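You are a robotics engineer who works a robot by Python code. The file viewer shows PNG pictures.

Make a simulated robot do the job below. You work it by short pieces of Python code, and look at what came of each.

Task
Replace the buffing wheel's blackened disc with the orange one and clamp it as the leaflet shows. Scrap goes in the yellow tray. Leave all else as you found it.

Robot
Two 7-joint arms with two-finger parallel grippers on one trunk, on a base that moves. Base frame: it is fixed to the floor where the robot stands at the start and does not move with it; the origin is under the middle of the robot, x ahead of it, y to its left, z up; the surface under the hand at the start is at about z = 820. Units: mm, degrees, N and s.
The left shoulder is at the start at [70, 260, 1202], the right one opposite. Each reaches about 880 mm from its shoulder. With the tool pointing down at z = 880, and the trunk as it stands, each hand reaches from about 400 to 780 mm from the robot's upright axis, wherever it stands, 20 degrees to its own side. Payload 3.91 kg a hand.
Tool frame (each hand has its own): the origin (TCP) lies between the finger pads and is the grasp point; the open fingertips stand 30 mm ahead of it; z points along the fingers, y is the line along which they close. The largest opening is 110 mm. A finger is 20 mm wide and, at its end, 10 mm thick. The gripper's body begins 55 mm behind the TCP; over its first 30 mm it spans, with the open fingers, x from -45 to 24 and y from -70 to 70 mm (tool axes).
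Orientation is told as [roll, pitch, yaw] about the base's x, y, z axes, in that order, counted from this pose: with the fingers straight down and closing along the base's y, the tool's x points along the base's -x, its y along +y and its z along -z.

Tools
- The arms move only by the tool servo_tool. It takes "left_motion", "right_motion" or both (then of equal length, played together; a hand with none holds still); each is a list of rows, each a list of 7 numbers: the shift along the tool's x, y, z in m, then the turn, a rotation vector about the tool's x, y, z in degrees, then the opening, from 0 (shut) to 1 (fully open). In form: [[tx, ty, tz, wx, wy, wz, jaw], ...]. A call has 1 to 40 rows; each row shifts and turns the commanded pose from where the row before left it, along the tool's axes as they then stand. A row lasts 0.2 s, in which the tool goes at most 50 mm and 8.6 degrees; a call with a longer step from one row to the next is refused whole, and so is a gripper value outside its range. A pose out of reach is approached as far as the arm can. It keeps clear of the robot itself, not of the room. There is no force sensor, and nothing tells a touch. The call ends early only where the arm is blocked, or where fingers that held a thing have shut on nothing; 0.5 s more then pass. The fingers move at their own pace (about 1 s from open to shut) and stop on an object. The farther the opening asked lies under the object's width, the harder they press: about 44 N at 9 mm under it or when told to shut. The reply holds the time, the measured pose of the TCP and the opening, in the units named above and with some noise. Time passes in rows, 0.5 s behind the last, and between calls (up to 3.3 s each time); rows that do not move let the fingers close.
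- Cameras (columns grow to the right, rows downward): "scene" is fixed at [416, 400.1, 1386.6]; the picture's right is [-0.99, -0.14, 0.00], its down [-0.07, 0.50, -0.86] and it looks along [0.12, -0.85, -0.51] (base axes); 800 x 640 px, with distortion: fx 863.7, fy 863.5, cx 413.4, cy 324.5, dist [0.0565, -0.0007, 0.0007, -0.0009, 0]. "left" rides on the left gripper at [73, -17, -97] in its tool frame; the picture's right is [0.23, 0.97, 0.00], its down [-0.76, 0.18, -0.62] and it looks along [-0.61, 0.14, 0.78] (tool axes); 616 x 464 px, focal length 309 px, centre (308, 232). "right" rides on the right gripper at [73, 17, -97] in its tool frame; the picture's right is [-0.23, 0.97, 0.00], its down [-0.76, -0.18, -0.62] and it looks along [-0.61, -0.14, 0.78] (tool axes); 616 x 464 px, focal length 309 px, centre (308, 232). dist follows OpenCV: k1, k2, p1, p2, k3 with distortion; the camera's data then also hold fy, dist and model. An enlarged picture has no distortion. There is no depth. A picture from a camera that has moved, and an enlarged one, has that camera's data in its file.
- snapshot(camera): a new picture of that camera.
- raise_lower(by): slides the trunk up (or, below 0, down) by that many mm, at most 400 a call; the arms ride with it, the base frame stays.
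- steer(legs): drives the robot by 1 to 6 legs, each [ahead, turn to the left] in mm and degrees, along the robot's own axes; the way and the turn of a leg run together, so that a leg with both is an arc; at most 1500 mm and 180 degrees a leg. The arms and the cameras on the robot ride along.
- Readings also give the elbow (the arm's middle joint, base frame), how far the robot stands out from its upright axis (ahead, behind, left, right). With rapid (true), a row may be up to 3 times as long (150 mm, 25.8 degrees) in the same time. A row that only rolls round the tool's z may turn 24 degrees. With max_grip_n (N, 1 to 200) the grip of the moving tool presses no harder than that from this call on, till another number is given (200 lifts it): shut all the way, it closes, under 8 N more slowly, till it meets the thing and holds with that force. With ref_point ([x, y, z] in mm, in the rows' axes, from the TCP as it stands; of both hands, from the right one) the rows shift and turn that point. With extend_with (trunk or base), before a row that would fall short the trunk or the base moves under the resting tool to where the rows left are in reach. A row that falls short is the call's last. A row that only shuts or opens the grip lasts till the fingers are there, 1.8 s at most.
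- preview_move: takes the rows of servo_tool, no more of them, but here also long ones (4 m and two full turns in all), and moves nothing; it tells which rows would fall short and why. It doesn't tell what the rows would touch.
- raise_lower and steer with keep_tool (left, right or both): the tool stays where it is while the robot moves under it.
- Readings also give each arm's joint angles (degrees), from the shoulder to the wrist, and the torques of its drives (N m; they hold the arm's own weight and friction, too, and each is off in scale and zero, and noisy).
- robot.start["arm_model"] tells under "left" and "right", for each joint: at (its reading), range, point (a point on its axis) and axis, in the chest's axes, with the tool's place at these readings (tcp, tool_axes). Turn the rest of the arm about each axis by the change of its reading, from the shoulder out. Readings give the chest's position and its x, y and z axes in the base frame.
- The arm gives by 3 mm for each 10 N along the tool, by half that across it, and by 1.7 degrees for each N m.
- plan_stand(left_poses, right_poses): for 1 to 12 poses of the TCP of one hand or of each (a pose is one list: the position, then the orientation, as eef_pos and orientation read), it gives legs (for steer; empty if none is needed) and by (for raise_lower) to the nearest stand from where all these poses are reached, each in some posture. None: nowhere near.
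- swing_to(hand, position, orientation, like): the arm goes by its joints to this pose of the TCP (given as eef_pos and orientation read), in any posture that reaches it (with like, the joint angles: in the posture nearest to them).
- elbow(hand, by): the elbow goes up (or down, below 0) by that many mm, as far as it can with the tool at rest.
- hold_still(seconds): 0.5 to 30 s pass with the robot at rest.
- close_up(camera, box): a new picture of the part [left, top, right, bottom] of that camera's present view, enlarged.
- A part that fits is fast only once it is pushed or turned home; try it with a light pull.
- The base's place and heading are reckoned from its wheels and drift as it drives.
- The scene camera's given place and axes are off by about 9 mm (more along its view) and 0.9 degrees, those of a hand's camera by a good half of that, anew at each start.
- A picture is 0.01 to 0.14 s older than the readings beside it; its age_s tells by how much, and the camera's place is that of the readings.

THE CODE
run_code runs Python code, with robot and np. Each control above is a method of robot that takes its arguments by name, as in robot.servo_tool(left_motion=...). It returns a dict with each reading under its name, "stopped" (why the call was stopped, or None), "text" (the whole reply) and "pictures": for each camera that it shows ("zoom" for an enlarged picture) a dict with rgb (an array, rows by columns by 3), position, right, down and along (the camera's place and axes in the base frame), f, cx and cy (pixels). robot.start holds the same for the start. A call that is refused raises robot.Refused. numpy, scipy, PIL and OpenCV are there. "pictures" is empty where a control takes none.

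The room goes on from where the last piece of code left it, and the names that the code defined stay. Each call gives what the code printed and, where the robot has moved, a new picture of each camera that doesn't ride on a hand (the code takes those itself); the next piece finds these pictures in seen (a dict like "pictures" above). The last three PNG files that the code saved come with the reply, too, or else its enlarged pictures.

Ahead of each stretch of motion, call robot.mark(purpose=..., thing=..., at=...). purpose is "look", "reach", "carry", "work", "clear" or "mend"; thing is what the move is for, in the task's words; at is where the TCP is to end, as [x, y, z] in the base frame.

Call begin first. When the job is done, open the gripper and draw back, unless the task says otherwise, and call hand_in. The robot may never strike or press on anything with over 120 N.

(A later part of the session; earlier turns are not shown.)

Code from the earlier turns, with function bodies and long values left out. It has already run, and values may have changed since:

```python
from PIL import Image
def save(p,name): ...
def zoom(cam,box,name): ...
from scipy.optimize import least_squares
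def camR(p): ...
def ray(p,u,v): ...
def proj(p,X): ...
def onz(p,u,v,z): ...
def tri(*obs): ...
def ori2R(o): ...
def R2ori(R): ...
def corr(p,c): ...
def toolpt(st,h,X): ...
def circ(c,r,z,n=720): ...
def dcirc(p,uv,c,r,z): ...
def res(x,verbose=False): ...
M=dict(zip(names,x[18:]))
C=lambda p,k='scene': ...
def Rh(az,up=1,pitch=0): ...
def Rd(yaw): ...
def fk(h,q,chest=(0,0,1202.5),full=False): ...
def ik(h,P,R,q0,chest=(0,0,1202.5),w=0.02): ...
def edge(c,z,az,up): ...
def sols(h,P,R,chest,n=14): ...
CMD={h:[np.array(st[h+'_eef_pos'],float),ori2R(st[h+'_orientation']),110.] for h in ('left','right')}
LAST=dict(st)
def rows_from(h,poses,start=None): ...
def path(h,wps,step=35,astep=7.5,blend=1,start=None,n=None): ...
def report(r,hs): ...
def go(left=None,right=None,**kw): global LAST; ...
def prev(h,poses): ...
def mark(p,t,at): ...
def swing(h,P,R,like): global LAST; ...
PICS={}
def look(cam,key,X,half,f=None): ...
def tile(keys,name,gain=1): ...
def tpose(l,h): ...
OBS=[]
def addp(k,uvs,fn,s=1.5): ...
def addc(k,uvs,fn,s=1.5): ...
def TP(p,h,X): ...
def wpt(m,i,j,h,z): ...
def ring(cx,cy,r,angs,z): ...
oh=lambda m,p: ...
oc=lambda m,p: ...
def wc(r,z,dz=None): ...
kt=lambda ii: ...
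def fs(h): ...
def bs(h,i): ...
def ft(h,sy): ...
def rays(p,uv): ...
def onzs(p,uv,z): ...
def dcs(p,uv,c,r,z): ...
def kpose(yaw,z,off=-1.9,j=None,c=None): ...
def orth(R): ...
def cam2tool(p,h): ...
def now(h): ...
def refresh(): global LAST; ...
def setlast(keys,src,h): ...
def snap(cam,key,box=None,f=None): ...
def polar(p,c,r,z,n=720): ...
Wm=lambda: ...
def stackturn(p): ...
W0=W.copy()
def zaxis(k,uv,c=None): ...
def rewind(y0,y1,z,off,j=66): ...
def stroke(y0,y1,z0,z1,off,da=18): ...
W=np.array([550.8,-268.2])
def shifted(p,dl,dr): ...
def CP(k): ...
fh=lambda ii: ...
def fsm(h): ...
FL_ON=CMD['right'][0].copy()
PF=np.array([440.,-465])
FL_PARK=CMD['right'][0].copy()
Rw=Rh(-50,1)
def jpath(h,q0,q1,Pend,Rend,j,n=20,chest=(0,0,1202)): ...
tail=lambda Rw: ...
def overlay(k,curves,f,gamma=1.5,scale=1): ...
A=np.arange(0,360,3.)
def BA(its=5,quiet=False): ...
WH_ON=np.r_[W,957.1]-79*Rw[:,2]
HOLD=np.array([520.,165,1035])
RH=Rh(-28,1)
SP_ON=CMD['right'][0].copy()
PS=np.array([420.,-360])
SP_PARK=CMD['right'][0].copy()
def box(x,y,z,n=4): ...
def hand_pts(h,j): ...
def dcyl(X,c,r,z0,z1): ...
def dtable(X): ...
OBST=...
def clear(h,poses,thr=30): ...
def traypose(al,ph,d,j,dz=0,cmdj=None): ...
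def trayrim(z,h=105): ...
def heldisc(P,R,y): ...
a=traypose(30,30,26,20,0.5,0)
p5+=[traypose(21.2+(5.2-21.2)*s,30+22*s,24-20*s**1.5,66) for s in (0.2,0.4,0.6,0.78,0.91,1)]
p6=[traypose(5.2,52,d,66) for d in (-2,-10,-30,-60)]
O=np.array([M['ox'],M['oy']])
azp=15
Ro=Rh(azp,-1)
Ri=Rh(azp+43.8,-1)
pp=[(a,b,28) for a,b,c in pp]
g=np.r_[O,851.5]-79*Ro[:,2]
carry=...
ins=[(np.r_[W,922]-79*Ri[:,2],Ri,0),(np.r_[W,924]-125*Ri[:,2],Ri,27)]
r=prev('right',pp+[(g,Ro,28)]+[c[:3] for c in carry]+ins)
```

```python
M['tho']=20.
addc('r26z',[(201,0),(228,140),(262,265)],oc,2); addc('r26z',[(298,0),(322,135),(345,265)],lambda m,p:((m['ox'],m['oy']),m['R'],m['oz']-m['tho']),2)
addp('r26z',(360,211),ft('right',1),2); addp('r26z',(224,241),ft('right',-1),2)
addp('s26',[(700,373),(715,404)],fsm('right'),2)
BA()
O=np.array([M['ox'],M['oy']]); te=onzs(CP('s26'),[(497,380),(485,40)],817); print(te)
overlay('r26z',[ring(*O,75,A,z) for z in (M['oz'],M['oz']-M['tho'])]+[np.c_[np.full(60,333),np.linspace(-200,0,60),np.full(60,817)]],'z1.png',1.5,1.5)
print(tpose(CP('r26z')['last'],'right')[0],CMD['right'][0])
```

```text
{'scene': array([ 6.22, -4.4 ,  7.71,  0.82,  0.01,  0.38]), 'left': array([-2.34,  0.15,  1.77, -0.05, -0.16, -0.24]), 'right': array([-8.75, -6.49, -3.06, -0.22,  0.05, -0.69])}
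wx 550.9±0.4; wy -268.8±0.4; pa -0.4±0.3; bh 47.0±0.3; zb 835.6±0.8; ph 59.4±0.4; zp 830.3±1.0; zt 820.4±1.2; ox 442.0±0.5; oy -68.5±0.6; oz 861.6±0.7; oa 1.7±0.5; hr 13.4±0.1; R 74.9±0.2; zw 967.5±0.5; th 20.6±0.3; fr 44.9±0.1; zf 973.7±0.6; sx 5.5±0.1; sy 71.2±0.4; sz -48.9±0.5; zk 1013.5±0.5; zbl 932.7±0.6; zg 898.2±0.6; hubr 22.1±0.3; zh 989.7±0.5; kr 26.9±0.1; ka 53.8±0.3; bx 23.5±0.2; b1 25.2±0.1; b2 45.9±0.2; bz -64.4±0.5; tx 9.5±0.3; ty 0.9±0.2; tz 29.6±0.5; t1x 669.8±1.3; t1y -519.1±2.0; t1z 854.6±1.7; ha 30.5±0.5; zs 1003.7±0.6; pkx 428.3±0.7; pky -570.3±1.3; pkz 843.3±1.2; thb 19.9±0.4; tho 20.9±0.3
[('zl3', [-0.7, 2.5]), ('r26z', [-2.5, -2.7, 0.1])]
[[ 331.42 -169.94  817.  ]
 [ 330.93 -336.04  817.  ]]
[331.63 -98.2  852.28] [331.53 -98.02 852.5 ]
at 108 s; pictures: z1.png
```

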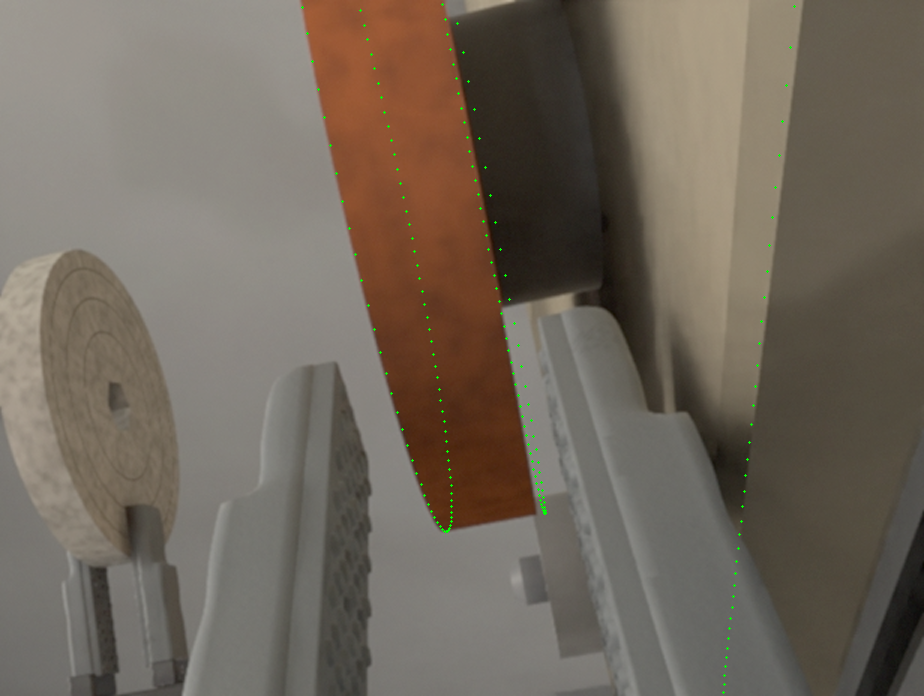

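```python
OBS[:]=[o for o in OBS if not(o[1]=='r26z' and o[0]=='c' and o[2][0][0]==298)]; M.pop('tho'); BA(quiet=True); print(M['oz'],M['ox'],M['oy'],tpose(CP('r26z')['last'],'right')[0])
O=np.array([M['ox'],M['oy']]); g=np.r_[O,852.0]-79*Ro[:,2]
mark('reach','orange disc',g); go(right=path('right',[(g+[0,0,.4],Ro,28)],step=9)+[(g,Ro,28),(g,Ro,0)])
if not LAST['stopped'] and 17<LAST['right_opening']<22:
    carry=[(g+[0,0,26],Ro,0,8),(g+[10,0,65],Ro,0,25),([440,-110,975],Rh(20,-1),0),([497,-200,1035],Rh(35,-1),0),(np.r_[W,1035]-79*Ri[:,2],Ri,0,28),(np.r_[W,1020]-79*Ri[:,2],Ri,0,7)]
    pp=path('right',carry); mark('carry','orange disc',np.r_[W,922.8]-79*Ri[:,2]); go(right=pp+pp[-1:])
    look('scene','s27',np.r_[W0,1000],62,'z1.png'); look('right','r27',np.r_[W,1000],70,'z2.png'); snap('right','r27w')
```

```text
[('zl3', [-0.6, 2.6])]
861.7787392478646 441.80686645717094 -68.55449684956085 [331.61 -98.27 852.45]
right t 110.0 pos [363.5, -90.6, 853.5] ori [-89.8, 0.2, 105.4] err [-2.  -1.6  1.5] [-0.25  0.14  0.4 ] open 19.7
   q [-0.9, 24.7, -80.1, 122.1, 66.2, -6.2, -95.8] tq [2.31, 1.18, 1.38, 8.57, -0.29, 1.2, 0.0] chest [-0.0, 0.8, 1201.2]
right t 114.2 pos [509.2, -336.3, 1019.3] ori [-90.0, -0.1, 149.0] err [-0.68 -0.53 -0.7 ] [0.05 0.09 0.2 ] open 19.7
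   q [48.6, 78.2, -78.1, 108.3, 15.1, 32.0, -19.1] tq [9.5, 11.76, 10.35, 2.49, 1.81, 0.62, -0.01] chest [0.1, 0.6, 1201.9]
at 114 s; pictures: scene, z1.png, z2.png
```

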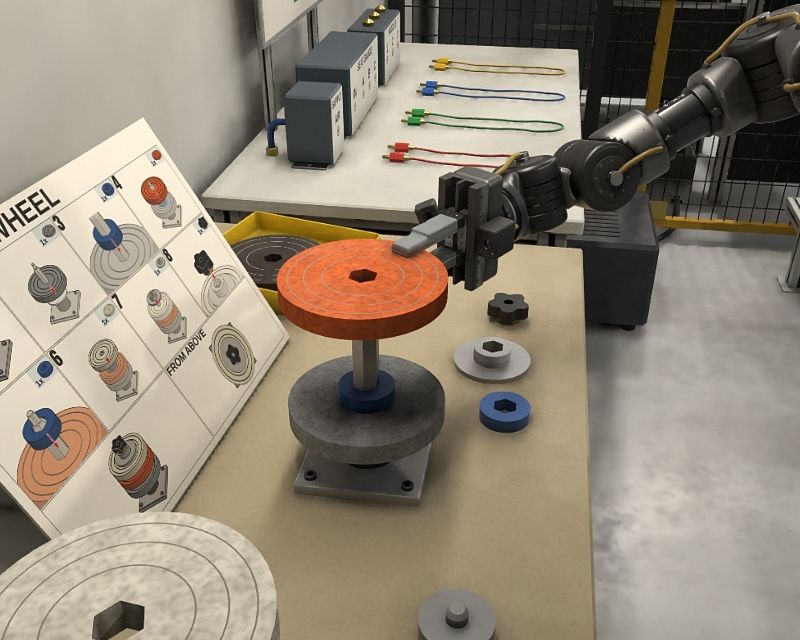

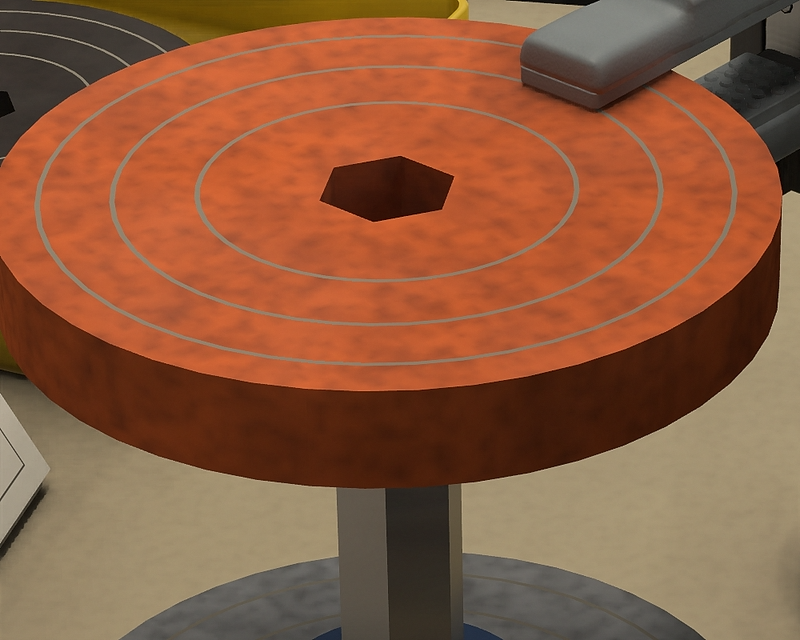

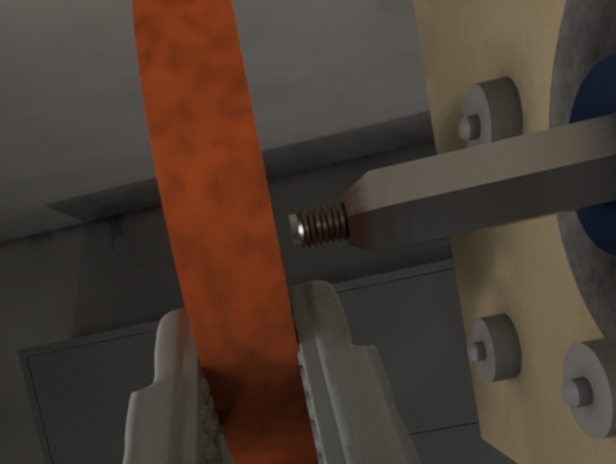

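```python
from scipy.ndimage import map_coordinates, gaussian_filter1d
def dring(x,r,angs):
    t=np.radians(angs); X=r*np.cos(t); Y=r*np.sin(t); return np.c_[x[0]+X,x[1]+Y,x[2]+np.radians(x[3])*X+np.radians(x[4])*Y]
def ridge(k,x,r,sign,ch=2,wd=3.5):
    p=CP(k); g=np.asarray(p['rgb'])[:,:,ch].astype(float); out=[]
    for a in np.arange(0,360,3.):
        uv=proj(p,np.vstack([dring(x,r+d,[a]) for d in (-wd,wd)])); L=np.linalg.norm(uv[1]-uv[0]); n=int(L*4); q=np.linspace(uv[0],uv[1],n)
        if q.min()<2 or q[:,0].max()>g.shape[1]-3 or q[:,1].max()>g.shape[0]-3: continue
        v=sign*gaussian_filter1d(map_coordinates(g,[q[:,1],q[:,0]],order=1),n/16); i=np.argmax(v); w=n//7
        if w<=i<n-w and v[i]-max(v[i-w],v[i+w])>10: out.append(q[i])
    return np.array(out)
def fitdisc(k,x0,sign,radii,free_r=False,zprior=None):
    p=CP(k); x0=np.array(x0,float)
    for it in range(2):
        pts=[ridge(k,x0,r,sign,wd=5 if it==0 else 3.5) for r in radii]; ds=[rays(p,q) for q in pts]
        def f(y):
            x=np.r_[x0[:2],y[2:5]] if free_r else y[:5]; rr=y[5:] if free_r else radii; n=np.array([-np.radians(x[3]),-np.radians(x[4]),1]); o=[]
            for d,r in zip(ds,rr):
                X=p['position']+d*(((x[:3]-p['position'])@n)/(d@n))[:,None]; o.append(np.linalg.norm(X-x[:3],axis=1)-r)
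            if zprior: o.append([(x[2]-zprior)*5])
            return np.concatenate(o)
        s=least_squares(f,np.r_[x0,radii] if free_r else x0,loss='soft_l1',f_scale=.15); x0=np.r_[x0[:2],s.x[2:5]] if free_r else s.x[:5]
        if free_r: radii=s.x[5:]
    return x0,radii,np.median(np.abs(s.fun)),len(s.fun)
def hexang(k,uv,z):
    X=onzs(CP(k),uv,z)[:,:2]; c=X.mean(0); a=np.arctan2(*(X-c).T[::-1]); return c,np.degrees(np.angle(np.exp(6j*a).sum()))/6%60
a=fitdisc('s19',[*Wm(),M['zbl'],0,0],1,[35.5,50.5,64],True); print(a); RR=a[1]
print('black up',fitdisc('s22',[*Wm(),1006.3,0,0],1,RR))
print('white up',fitdisc('s18',[*Wm(),1010.3,0,0],-1,RR))
hv=[(334,166),(400,155),(454,177),(442,210),(375,222),(319,201)]; z_=zaxis('s27',np.mean(hv,0)); print(z_)
xo=fitdisc('s27',[*z_,0,0],1,RR); print('orange',xo,hexang('s27',hv,xo[0][2]),Wm(),M['ha'])
addp('r27',(292,231),lambda m,p:[m['wx'],m['wy'],m['zs']],1.5); BA(quiet=True)
x=xo[0]; overlay('r27',[dring(x,75,A),dring(x-[0,0,20,0,0],75,A)],'z1.png',1.5,1.5); overlay('r27w',[dring(x,75,A),dring(x-[0,0,20,0,0],75,A)],'z2.png',1.5,2)
```

```text
(array([ 550.82, -268.61,  933.01,    0.13,    0.05]), array([35.96, 51.89, 65.84]), np.float64(0.2116862711750862), 264)
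black up (array([ 551.25, -267.55, 1007.21,    0.32,    0.39]), array([35.96, 51.89, 65.84]), np.float64(0.03480285396662097), 342)
white up (array([ 551.95, -268.35, 1011.06,   -0.42,    0.52]), array([35.96, 51.89, 65.84]), np.float64(0.037959993428032135), 330)
[ 551.68 -268.43 1029.  ]
orange (array([ 551.67, -267.92, 1029.48,    0.08,   -0.01]), array([35.96, 51.89, 65.84]), np.float64(0.034271533585894076), 343) (array([ 551.51, -267.65]), np.float64(30.182046677132945)) [ 550.82 -268.61] 30.547139212636782
[('zl3', [-0.6, 2.6])]
at 114 s; pictures: z1.png, z2.png
```

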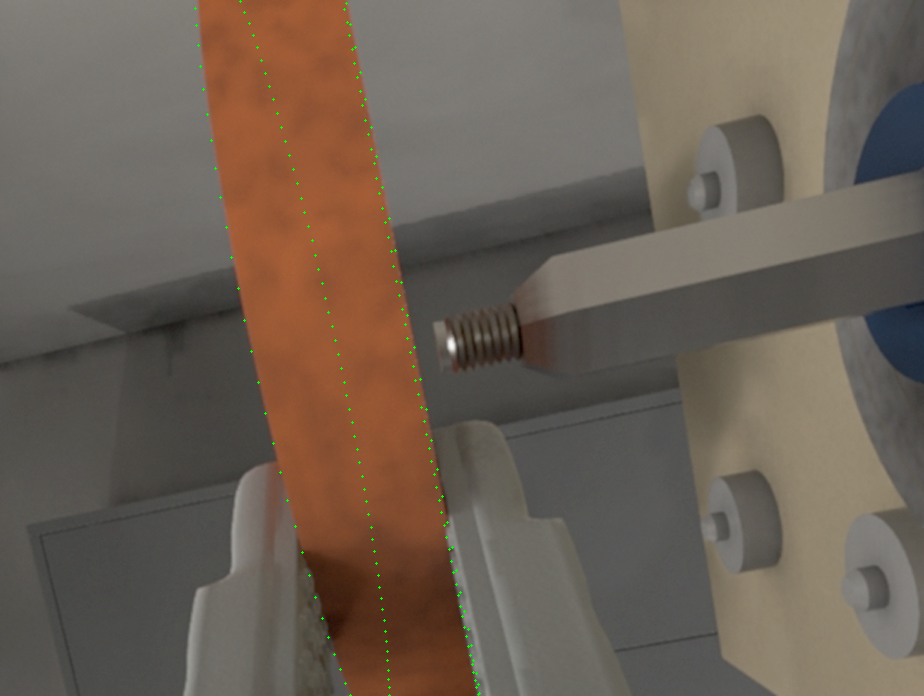

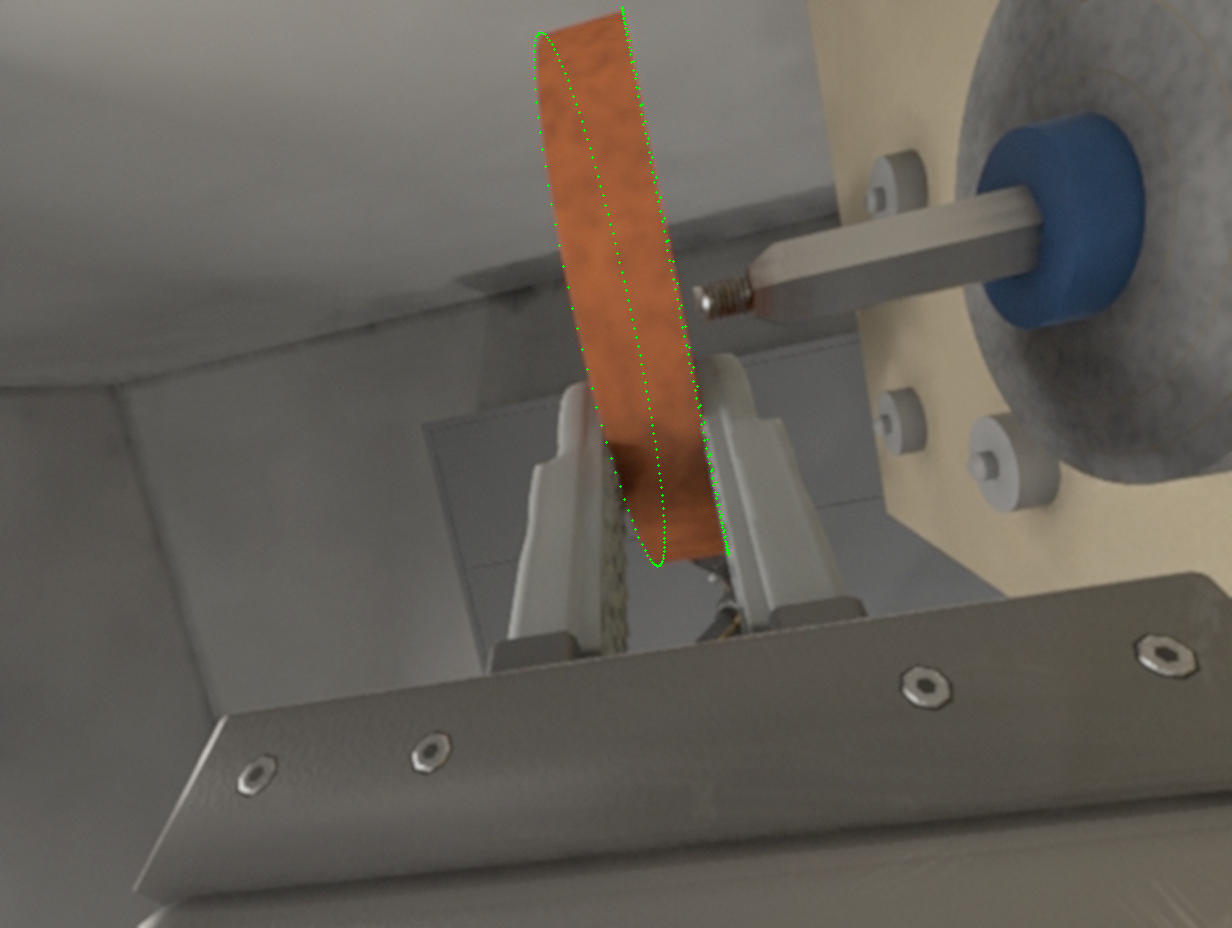

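```python
c=CMD['right'][0][:2]-[0.8,0.6]
pp=path('right',[(np.r_[c,1000],Ri,0,10),(np.r_[c,980],Ri,0,5),(np.r_[c,930],Ri,0,10),(np.r_[c,922.9],Ri,0,3.5)])
mark('carry','orange disc',pp[-1][0]); go(right=pp)
look('scene','s28',np.r_[W0,945],70,'z1.png'); look('right','r28',np.r_[W,925]-40*Ri[:,2],70,'z2.png')
print(fitdisc('s28',[*Wm(),933,0,0],1,RR))
```

```text
right t 117.4 pos [508.9, -337.0, 923.6] ori [-90.1, 0.0, 148.8] err [-0.18 -0.63  0.7 ] [ 0.09 -0.05  0.  ] open 19.7
   q [41.9, 70.4, -83.8, 97.3, 23.5, 37.1, -24.1] tq [9.61, 11.59, 9.23, 3.72, 1.39, 0.86, 0.09] chest [-0.0, 0.3, 1201.6]
(array([ 551.19, -267.85,  933.29,    0.02,    0.02]), array([35.96, 51.89, 65.84]), np.float64(0.03478867811427122), 316)
at 117 s; pictures: scene, z1.png, z2.png
```

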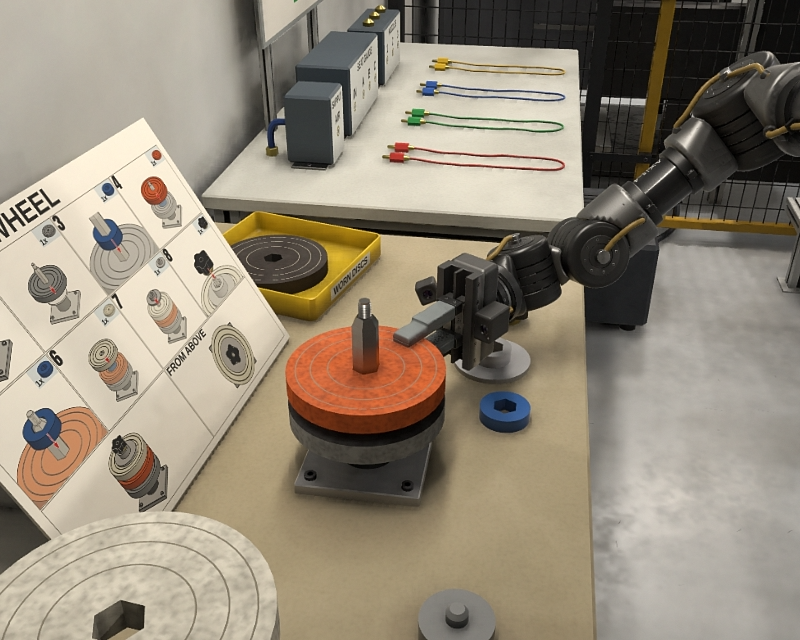

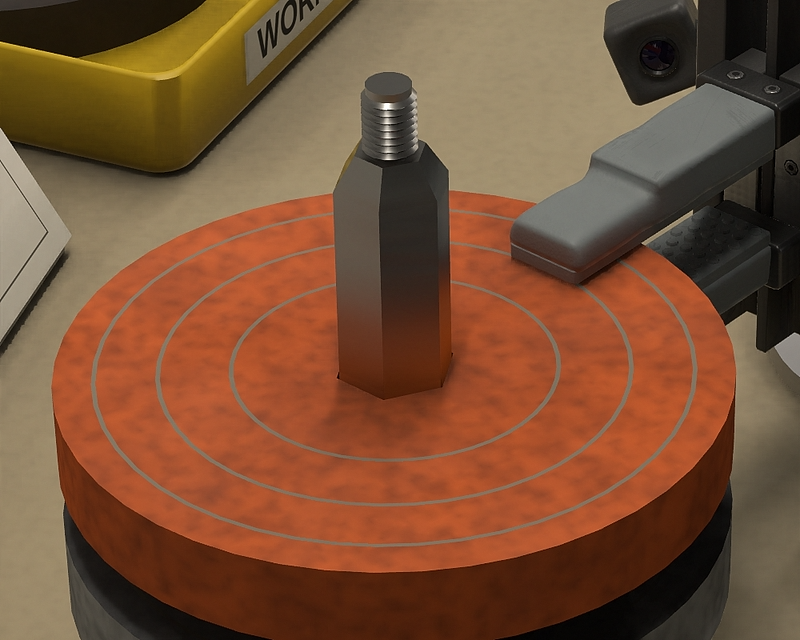

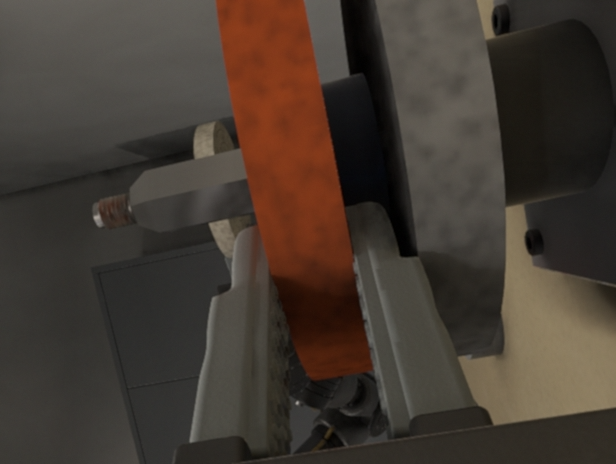

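```python
OBST['wheel']=lambda X:dcyl(X,W,75,820,933); OBST.pop('orange')
p=CMD['right'][0].copy(); R=Rd(200)
p1=[(p,Ri,27)]+path('right',[(p+[0,0,0.8]-4*Ri[:,2],Ri,27,5),(p+[0,0,0.8]-40*Ri[:,2],Ri,27,12)],start=(p,Ri,27),blend=.3)
p2=path('right',[(p+[0,0,8]-62*Ri[:,2],Rh(58.8,-1,6),35,22),(SP_PARK+[0,0,70],R,74),(SP_PARK+[0,0,14],R,74,22),(SP_PARK,R,74,7)],start=p1[-1],astep=8)
clear('right',p2[:-3]); r=prev('right',p1+p2+[(np.r_[PS,975],R,0),(np.r_[460,-335,1045],R,0),(SP_ON+[0,0,92],R,0),(SP_ON,R,0)])
if 'every row' in r['text']:
    mark('clear','orange disc',p1[-1][0]); go(right=p1)
    mark('reach','blue spacer',SP_PARK); go(right=p2+p2[-1:]); print(now('right')[0]-CMD['right'][0])
    look('scene','s29',np.r_[PS,850],70,'z2.png'); look('right','r29',np.r_[PS,837],50,'z3.png')
```

```text
15 {('f', 'wheel'): (28.6, 5), ('f', 'fl'): (20.1, 14), ('f', 'sp'): (24.5, 14)}
every row is in reach
right t 119.3 pos [488.6, -370.9, 923.5] ori [-90.1, 0.0, 148.9] err [ 0.25 -0.31 -0.2 ] [ 0.09 -0.05  0.1 ] open 26.4
   q [38.8, 74.3, -83.2, 96.4, 26.9, 41.7, -22.4] tq [9.17, 14.42, 8.63, 2.6, 1.31, 0.55, 0.02] chest [-0.3, 0.4, 1201.6]
right t 123.3 pos [420.0, -361.2, 852.9] ori [-0.2, -0.2, -159.8] err [ 0.  -1.2  0.1] [0.12 0.26 0.2 ] open 73.2
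   q [93.3, 54.3, -114.8, 118.9, -69.6, -8.5, -47.6] tq [13.99, -0.7, 8.17, 1.23, -0.03, -0.12, 0.1] chest [0.2, -1.0, 1203.3]
[ 1.12 -1.18 -0.64]
at 123 s; pictures: scene, z2.png, z3.png
```

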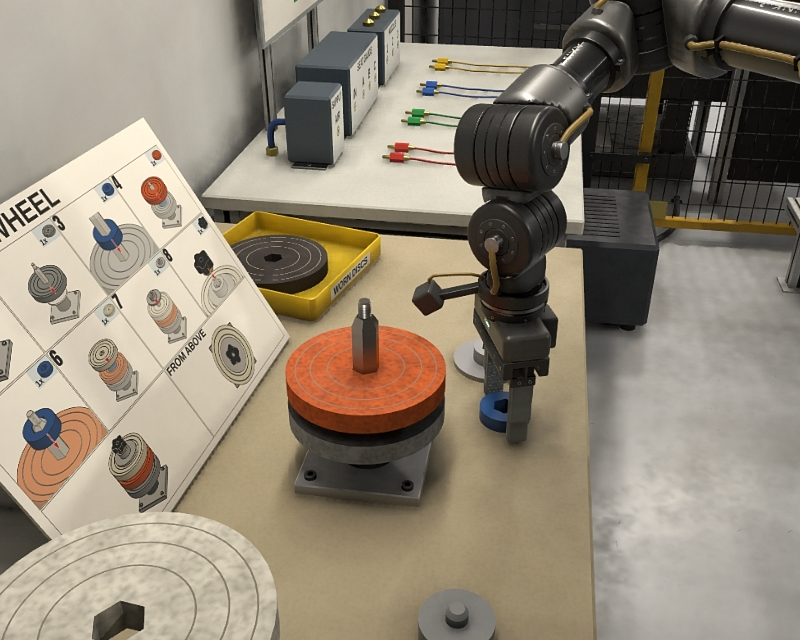

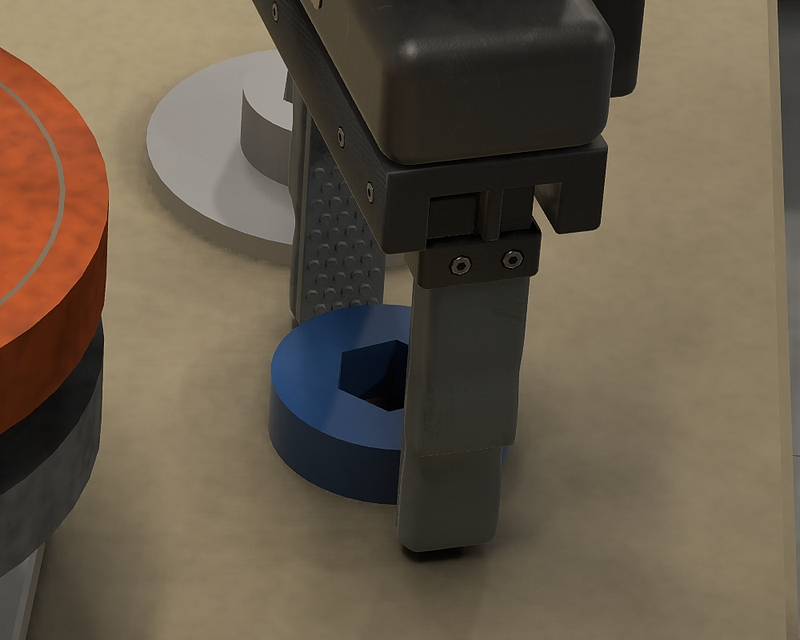

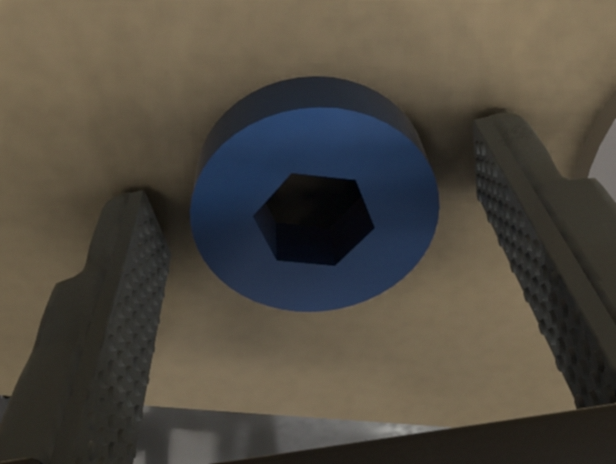

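```python
p=SP_PARK
pp=[(p,R,0)]+path('right',[(p+[0,0,20],R,0,12),(np.r_[PS,975],R,0),([460,-335,1045],R,0),(SP_ON+[0,0,92],R,0,30),(SP_ON+[0,0,62],R,0,10)],start=(p,R,0),step=38)
mark('carry','blue spacer',SP_ON); go(right=pp+pp[-1:])
look('scene','s30',np.r_[W0,1000],62,'z2.png'); look('right','r30',np.r_[W,1005],45,'z3.png')
```

```text
right t 127.2 pos [549.8, -265.9, 1027.6] ori [0.0, 0.0, -159.8] err [-1.   2.3  0.6] [0.  0.  0.2] open 52.3
   q [118.2, 30.2, -121.4, 97.6, -70.6, 21.9, -45.8] tq [19.31, -2.37, 8.31, -2.69, -0.01, -0.07, 0.06] chest [0.4, 0.3, 1203.1]
at 127 s; pictures: scene, z2.png, z3.png
```

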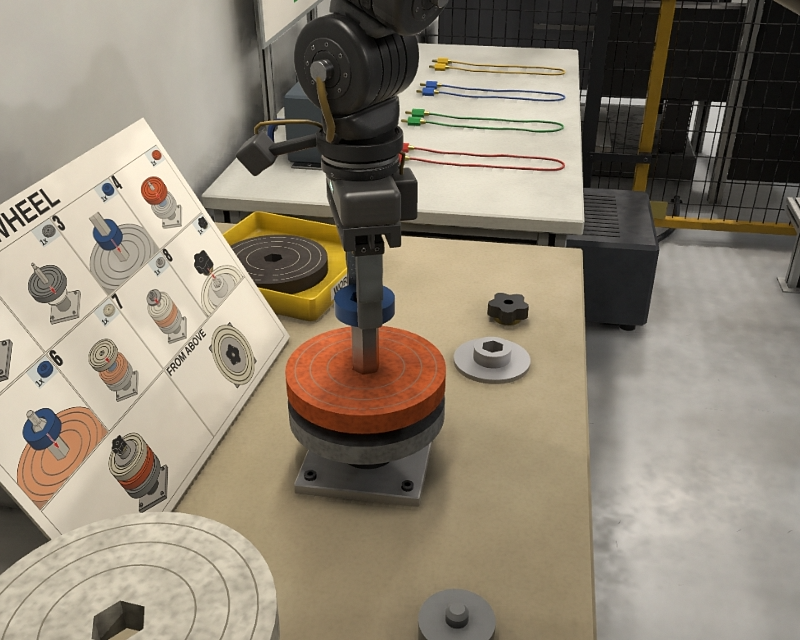

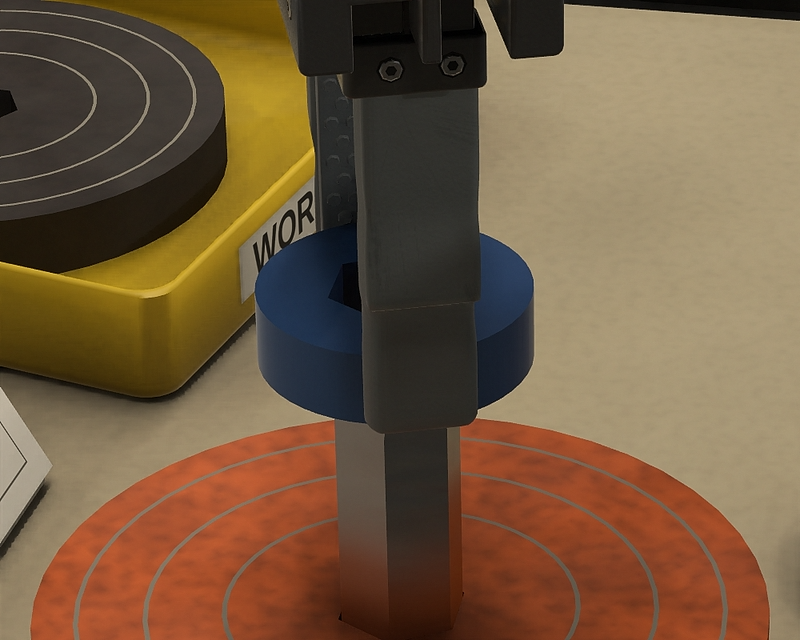

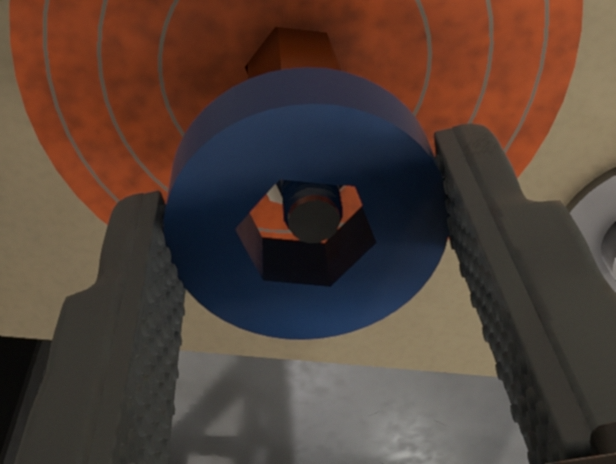

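```python
hc,ha=hexang('r30',[(278,180),(355,185),(377,241),(332,286),(262,280),(235,230)],1009.2); sc=onzs(CP('r30'),[(313,220)],M['zs'])[0,:2]; print(hc,ha,sc,onzs(CP('s30'),[(255,292),(534,287)],1009.2).mean(0))
d=np.clip(0.7*(sc-hc),-1.5,1.5); print(d)
if abs(ha-30.5)<3:
    p=SP_ON+np.r_[d,0]
    pp=path('right',[(p+[0,0,40],R,0,5.5),(p+[0,0,7],R,0,11),(p+[0,0,0],R,0,3.5)])
    mark('carry','blue spacer',p); go(right=pp)
    look('scene','s31',np.r_[W0,965],62,'z2.png'); look('right','r31',np.r_[W,950],50,'z3.png'); snap('left','l31d',[220,0,440,165])
    Image.fromarray(np.hstack([PICS['l19d']['rgb'],PICS['l31d']['rgb']]).astype(np.uint8)).save('z1.png')
```

```text
[ 552.93 -267.39] 30.51306243028861 [ 553.05 -268.98] [ 550.   -264.18 1009.2 ]
[ 0.09 -1.12]
right t 129.4 pos [551.0, -268.6, 966.3] ori [0.0, 0.1, -159.8] err [0.11 0.72 1.3 ] [ 0.03 -0.09  0.2 ] open 52.3
   q [112.1, 30.3, -123.6, 97.7, -65.6, 15.9, -45.0] tq [18.05, -2.03, 7.85, -1.65, 0.03, 0.42, 0.01] chest [0.0, 0.5, 1203.2]
at 129 s; pictures: scene, z2.png, z3.png, z1.png
```

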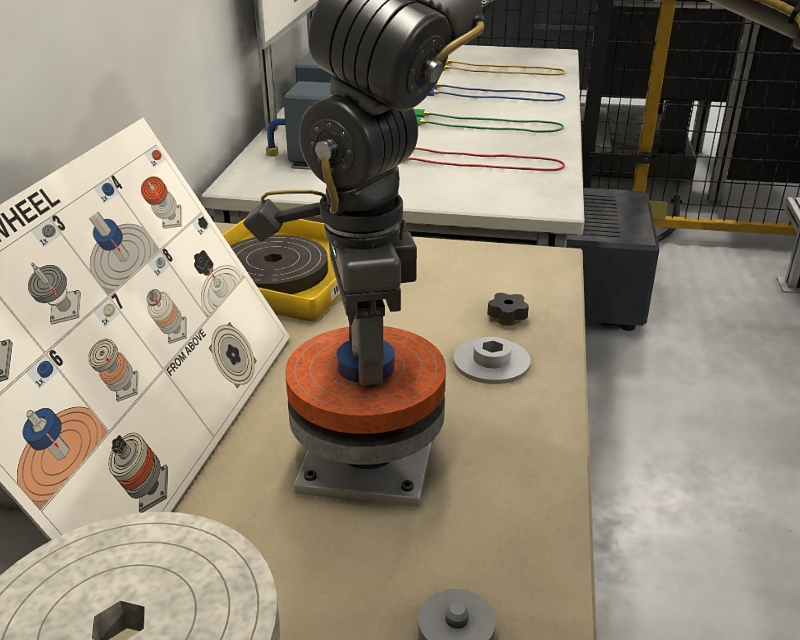

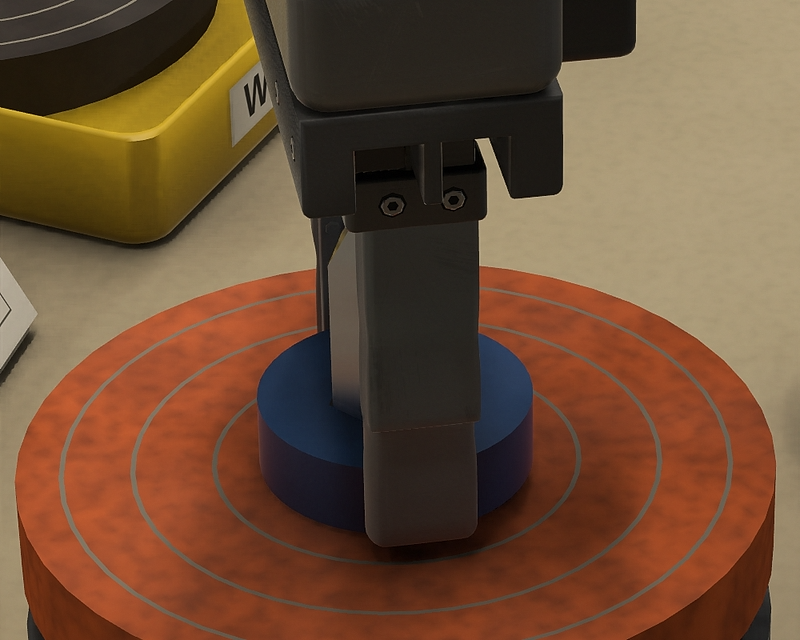

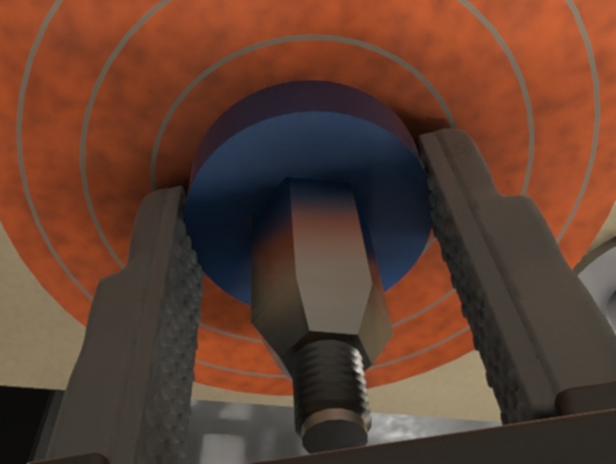

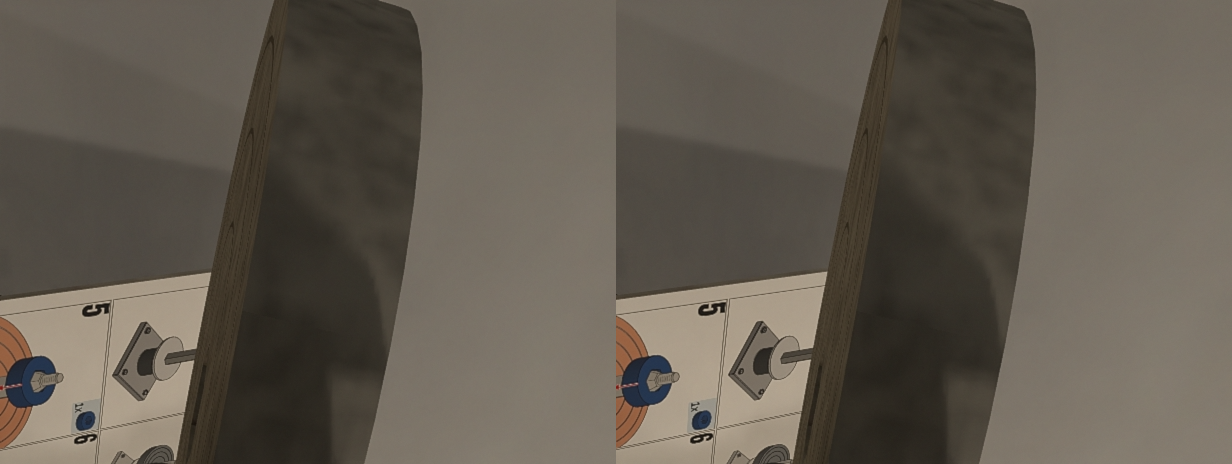

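```python
p=CMD['right'][0].copy(); R=Rd(200)
pr_=path('right',[(p+[0,0,25],R,72,16),(p+[0,0,88],R,72,25),([478,-412,1035],R,66),(np.r_[PF,960],R,66),(FL_PARK+[0,0,45],R,66),(FL_PARK+[0,0,12],R,66,20),(FL_PARK,R,66,6)],start=(p,R,72),step=38)
pl_=path('left',[(HOLD+[-4,-40,0],RH,0,16),(WH_ON+[0,0,80],Rw,0,32),(WH_ON+[0,0,63],Rw,0,7)])
pl_=[(HOLD,RH,0)]*3+pl_; n=max(len(pl_),len(pr_))+1; print(len(pl_),len(pr_)); pl_+=pl_[-1:]*(n-len(pl_)); pr_+=pr_[-1:]*(n-len(pr_))
print([round(np.linalg.norm((a[0]+79*a[1][:,2]-b[0])[:2])) for a,b in zip(pl_,pr_)])
r=robot.preview_move(left_motion=rows_from('left',pl_),right_motion=rows_from('right',pr_)); print(r['text'])
if 'every row' in r['text']:
    mark('clear','blue spacer',p+[0,0,88]); go(right=[(p,R,72)])
    mark('carry','white disc',WH_ON); go(left=pl_,right=pr_); print(LAST['left_elbow'])
    look('scene','s32',np.r_[W0,1000],62,'z1.png'); look('left','l32',np.r_[W,985],60,'z2.png'); look('right','r32',np.r_[PF,837],50,'z3.png')
    print(fitdisc('s32',[*Wm(),1029,0,0],-1,RR))
```

```text
19 17
[399, 399, 399, 389, 392, 400, 404, 405, 402, 394, 382, 362, 333, 302, 271, 243, 228, 226, 226, 226]
every row is in reach
right t 129.9 pos [550.3, -267.8, 965.6] ori [0.0, 0.0, -159.8] err [-0.59  1.52  0.6 ] [0.  0.  0.2] open 72.3
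   q [111.9, 30.2, -123.6, 97.6, -65.6, 15.9, -45.0] tq [19.24, -1.78, 8.24, -2.3, 0.06, -0.01, 0.03] chest [0.3, 0.3, 1203.2]
left t 134.1 pos [500.2, -207.5, 1020.9] ori [90.1, -0.1, -140.0] err [0.18 0.18 0.8 ] [-0.14  0.01  0.  ] open 19.1
   q [29.3, -6.1, -60.0, 102.8, 8.7, -35.7, -72.6] tq [13.8, -9.82, 3.84, 7.13, 0.65, 1.32, 0.09] chest [0.1, -0.1, 1202.7]
right t 134.1 pos [440.0, -465.2, 858.5] ori [-0.3, -0.1, -159.8] err [ 0.  -0.2 -0.5] [0.25 0.2  0.2 ] open 65.2
   q [101.9, 62.8, -124.8, 106.2, -65.2, -1.1, -68.8] tq [12.9, -4.29, 8.05, -0.21, 0.05, -0.05, -0.05] chest [0.1, -0.1, 1202.7]
[266.3, 191.4, 884.7]
(array([ 551.52, -268.81, 1031.26,   -0.57,   -0.04]), array([35.96, 51.89, 65.84]), np.float64(0.0313135197301051), 331)
at 134 s; pictures: scene, z1.png, z2.png, z3.png
```

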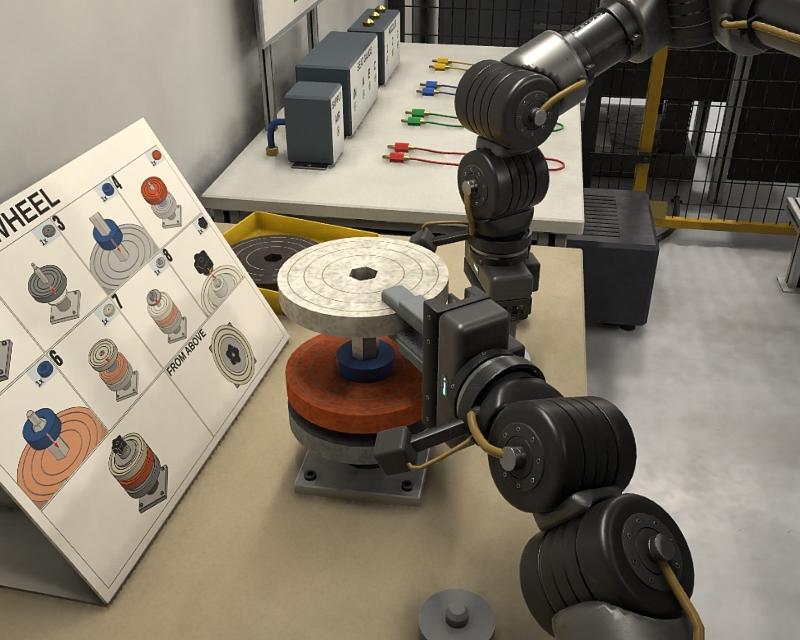

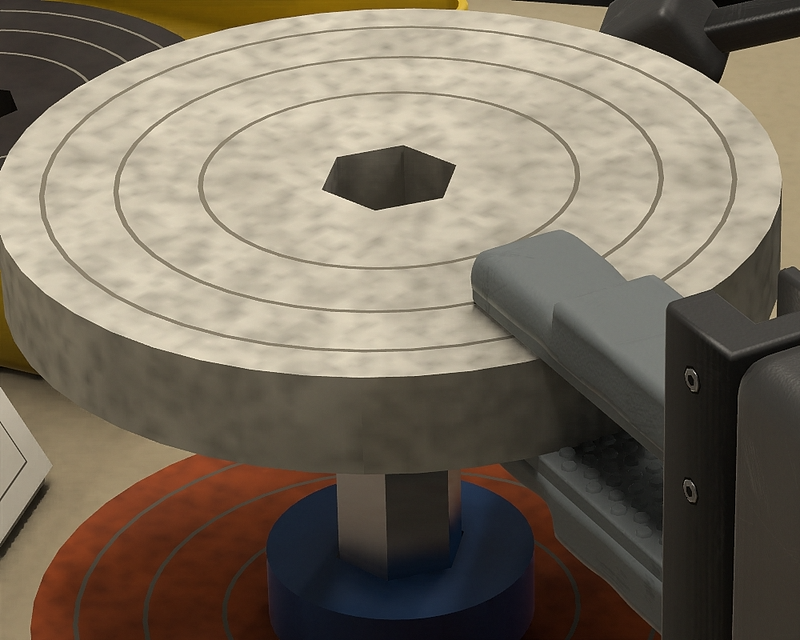

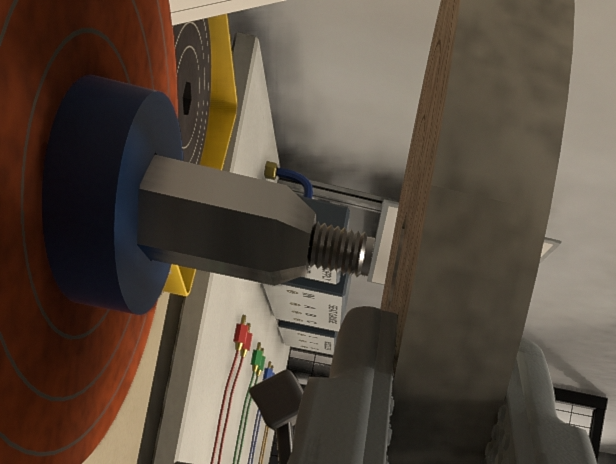

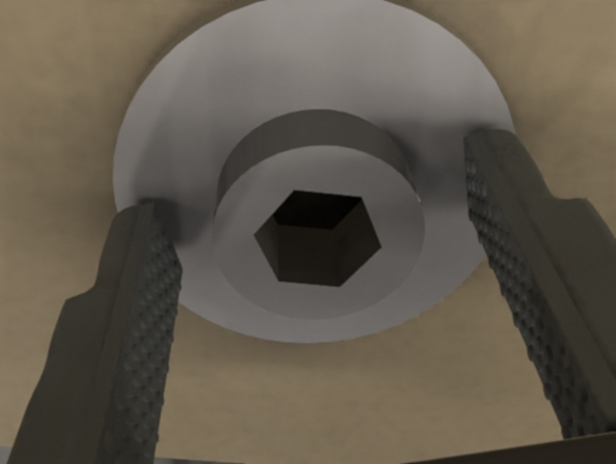

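```python
hc,ha=hexang('s32',[(337,156),(403,145),(456,166),(443,198),(375,210),(322,189)],1031.2); print(hc,ha)
if abs(ha-30.5)<3:
    p=WH_ON+[-0.5,0.2,-0.8]
    pp=path('left',[(p+[0,0,44],Rw,0,10),(p+[0,0,24],Rw,0,5),(p+[0,0,7],Rw,0,9),(p,Rw,0,3.5)])
    mark('carry','white disc',p); go(left=pp)
    look('scene','s33',np.r_[W0,975],62,'z1.png'); look('left','l33',np.r_[W,960]-40*Rw[:,2],60,'z2.png')
    print(fitdisc('s33',[*Wm(),967.5,0,0],-1,RR)); print('before',fitdisc('s15',[*Wm(),967.5,0,0],-1,RR))
```

```text
[ 551.41 -268.69] 29.70140998945236
left t 136.5 pos [500.2, -206.2, 958.5] ori [90.3, -0.2, -139.9] err [0.68 1.28 2.2 ] [-0.36 -0.04  0.1 ] open 19.1
   q [25.5, -4.2, -62.1, 96.3, 10.7, -25.3, -73.8] tq [12.53, -9.46, 2.99, 7.18, 0.6, 1.11, 0.07] chest [0.0, -0.1, 1202.8]
(array([ 551.18, -268.32,  968.47,   -0.45,   -0.14]), array([35.96, 51.89, 65.84]), np.float64(0.036845160887661876), 324)
before (array([ 551.19, -268.72,  967.99,    0.05,   -0.01]), array([35.96, 51.89, 65.84]), np.float64(0.029807954509635692), 297)
at 137 s; pictures: scene, z1.png, z2.png
```

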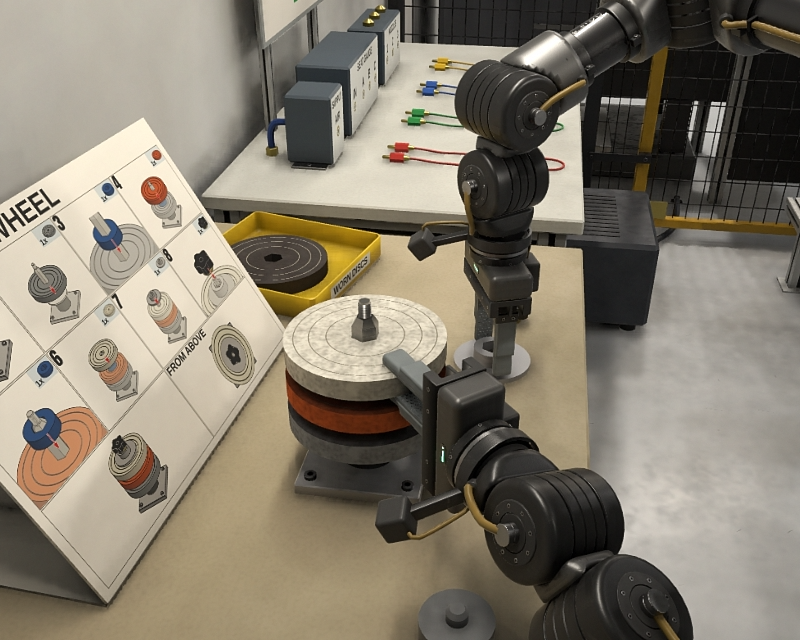

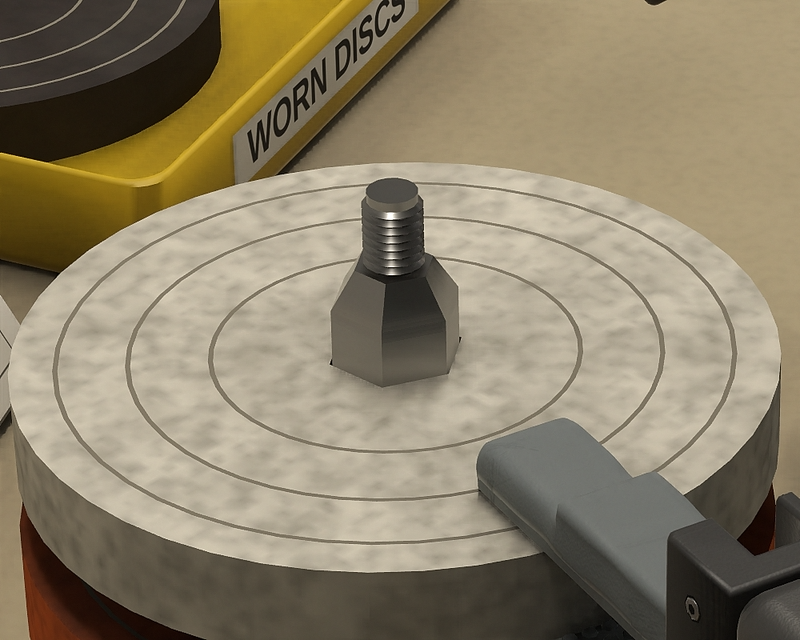

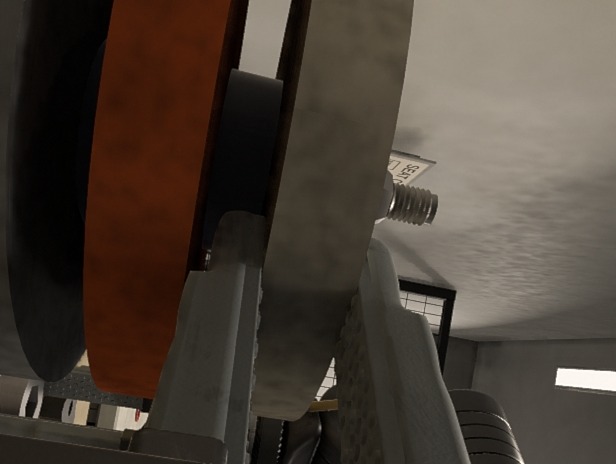

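```python
p=CMD['left'][0].copy(); R=Rd(200); LREST=np.array([430.,-70,1010])
pl_=path('left',[(p+[0,0,0.8]-4*Rw[:,2],Rw,27,5),(p+[0,0,0.8]-42*Rw[:,2],Rw,27,12),(p+[0,0,5]-62*Rw[:,2],Rw,27,20),(LREST,Rw,70,22)],start=(p,Rw,27),blend=.4)
pr_=path('right',[(FL_PARK+[0,0,20],R,0,12),(np.r_[PF,960],R,0),([480,-410,1045],R,0),(FL_ON+[0,0,58],R,0,30),(FL_ON+[0,0,24],R,0,10)],start=(FL_PARK,R,0),step=38)
n=max(len(pl_),len(pr_))+1; pl_+=pl_[-1:]*(n-len(pl_)); pr_+=pr_[-1:]*(n-len(pr_))
r=robot.preview_move(left_motion=rows_from('left',pl_),right_motion=rows_from('right',pr_)); print(r['text'])
if 'every row' in r['text']:
    mark('clear','white disc',LREST); go(left=[(p,Rw,27)],right=[(FL_PARK,R,0)])
    mark('carry','flange',FL_ON); go(left=pl_,right=pr_)
    look('scene','s34',np.r_[W0,1000],62,'z1.png'); look('left','l34',np.r_[W,985],60,'z2.png'); look('right','r34',np.r_[W,1009],50,'z3.png')
```

```text
every row is in reach
left t 137.8 pos [500.2, -206.3, 958.3] ori [90.3, -0.2, -139.9] err [0.68 1.18 2.  ] [-0.36 -0.04  0.1 ] open 27.3
   q [25.5, -4.3, -62.1, 96.2, 10.7, -25.3, -73.8] tq [12.45, -9.72, 2.79, 7.01, 0.59, 0.95, -0.01] chest [-0.1, -0.0, 1202.7]
right t 137.8 pos [439.1, -465.4, 858.7] ori [-0.2, 0.0, -159.8] err [-0.9 -0.4 -0.3] [0.19 0.07 0.2 ] open 42.5
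   q [101.8, 62.7, -124.8, 106.3, -65.3, -1.3, -68.6] tq [13.1, -4.43, 8.5, -0.65, -0.11, -0.12, 0.0] chest [-0.1, -0.0, 1202.7]
left t 141.5 pos [430.3, -69.1, 1010.5] ori [90.0, -0.1, -139.9] err [0.3 0.9 0.5] [-0.06  0.08  0.1 ] open 70.1
   q [20.5, 14.5, -59.7, 129.2, 9.0, -40.4, -70.8] tq [10.28, -3.21, 3.19, 5.89, 0.65, 1.02, 0.02] chest [0.3, -0.1, 1203.0]
right t 141.5 pos [551.9, -267.2, 1030.7] ori [0.0, -0.1, -159.8] err [ 1.1  1.  -0.8] [-0.03  0.09  0.2 ] open 42.5
   q [118.6, 30.0, -121.1, 97.0, -71.4, 22.5, -46.4] tq [20.64, -2.66, 8.65, -3.14, -0.02, 0.0, 0.02] chest [0.3, -0.1, 1203.0]
at 141 s; pictures: scene, z1.png, z2.png, z3.png
```

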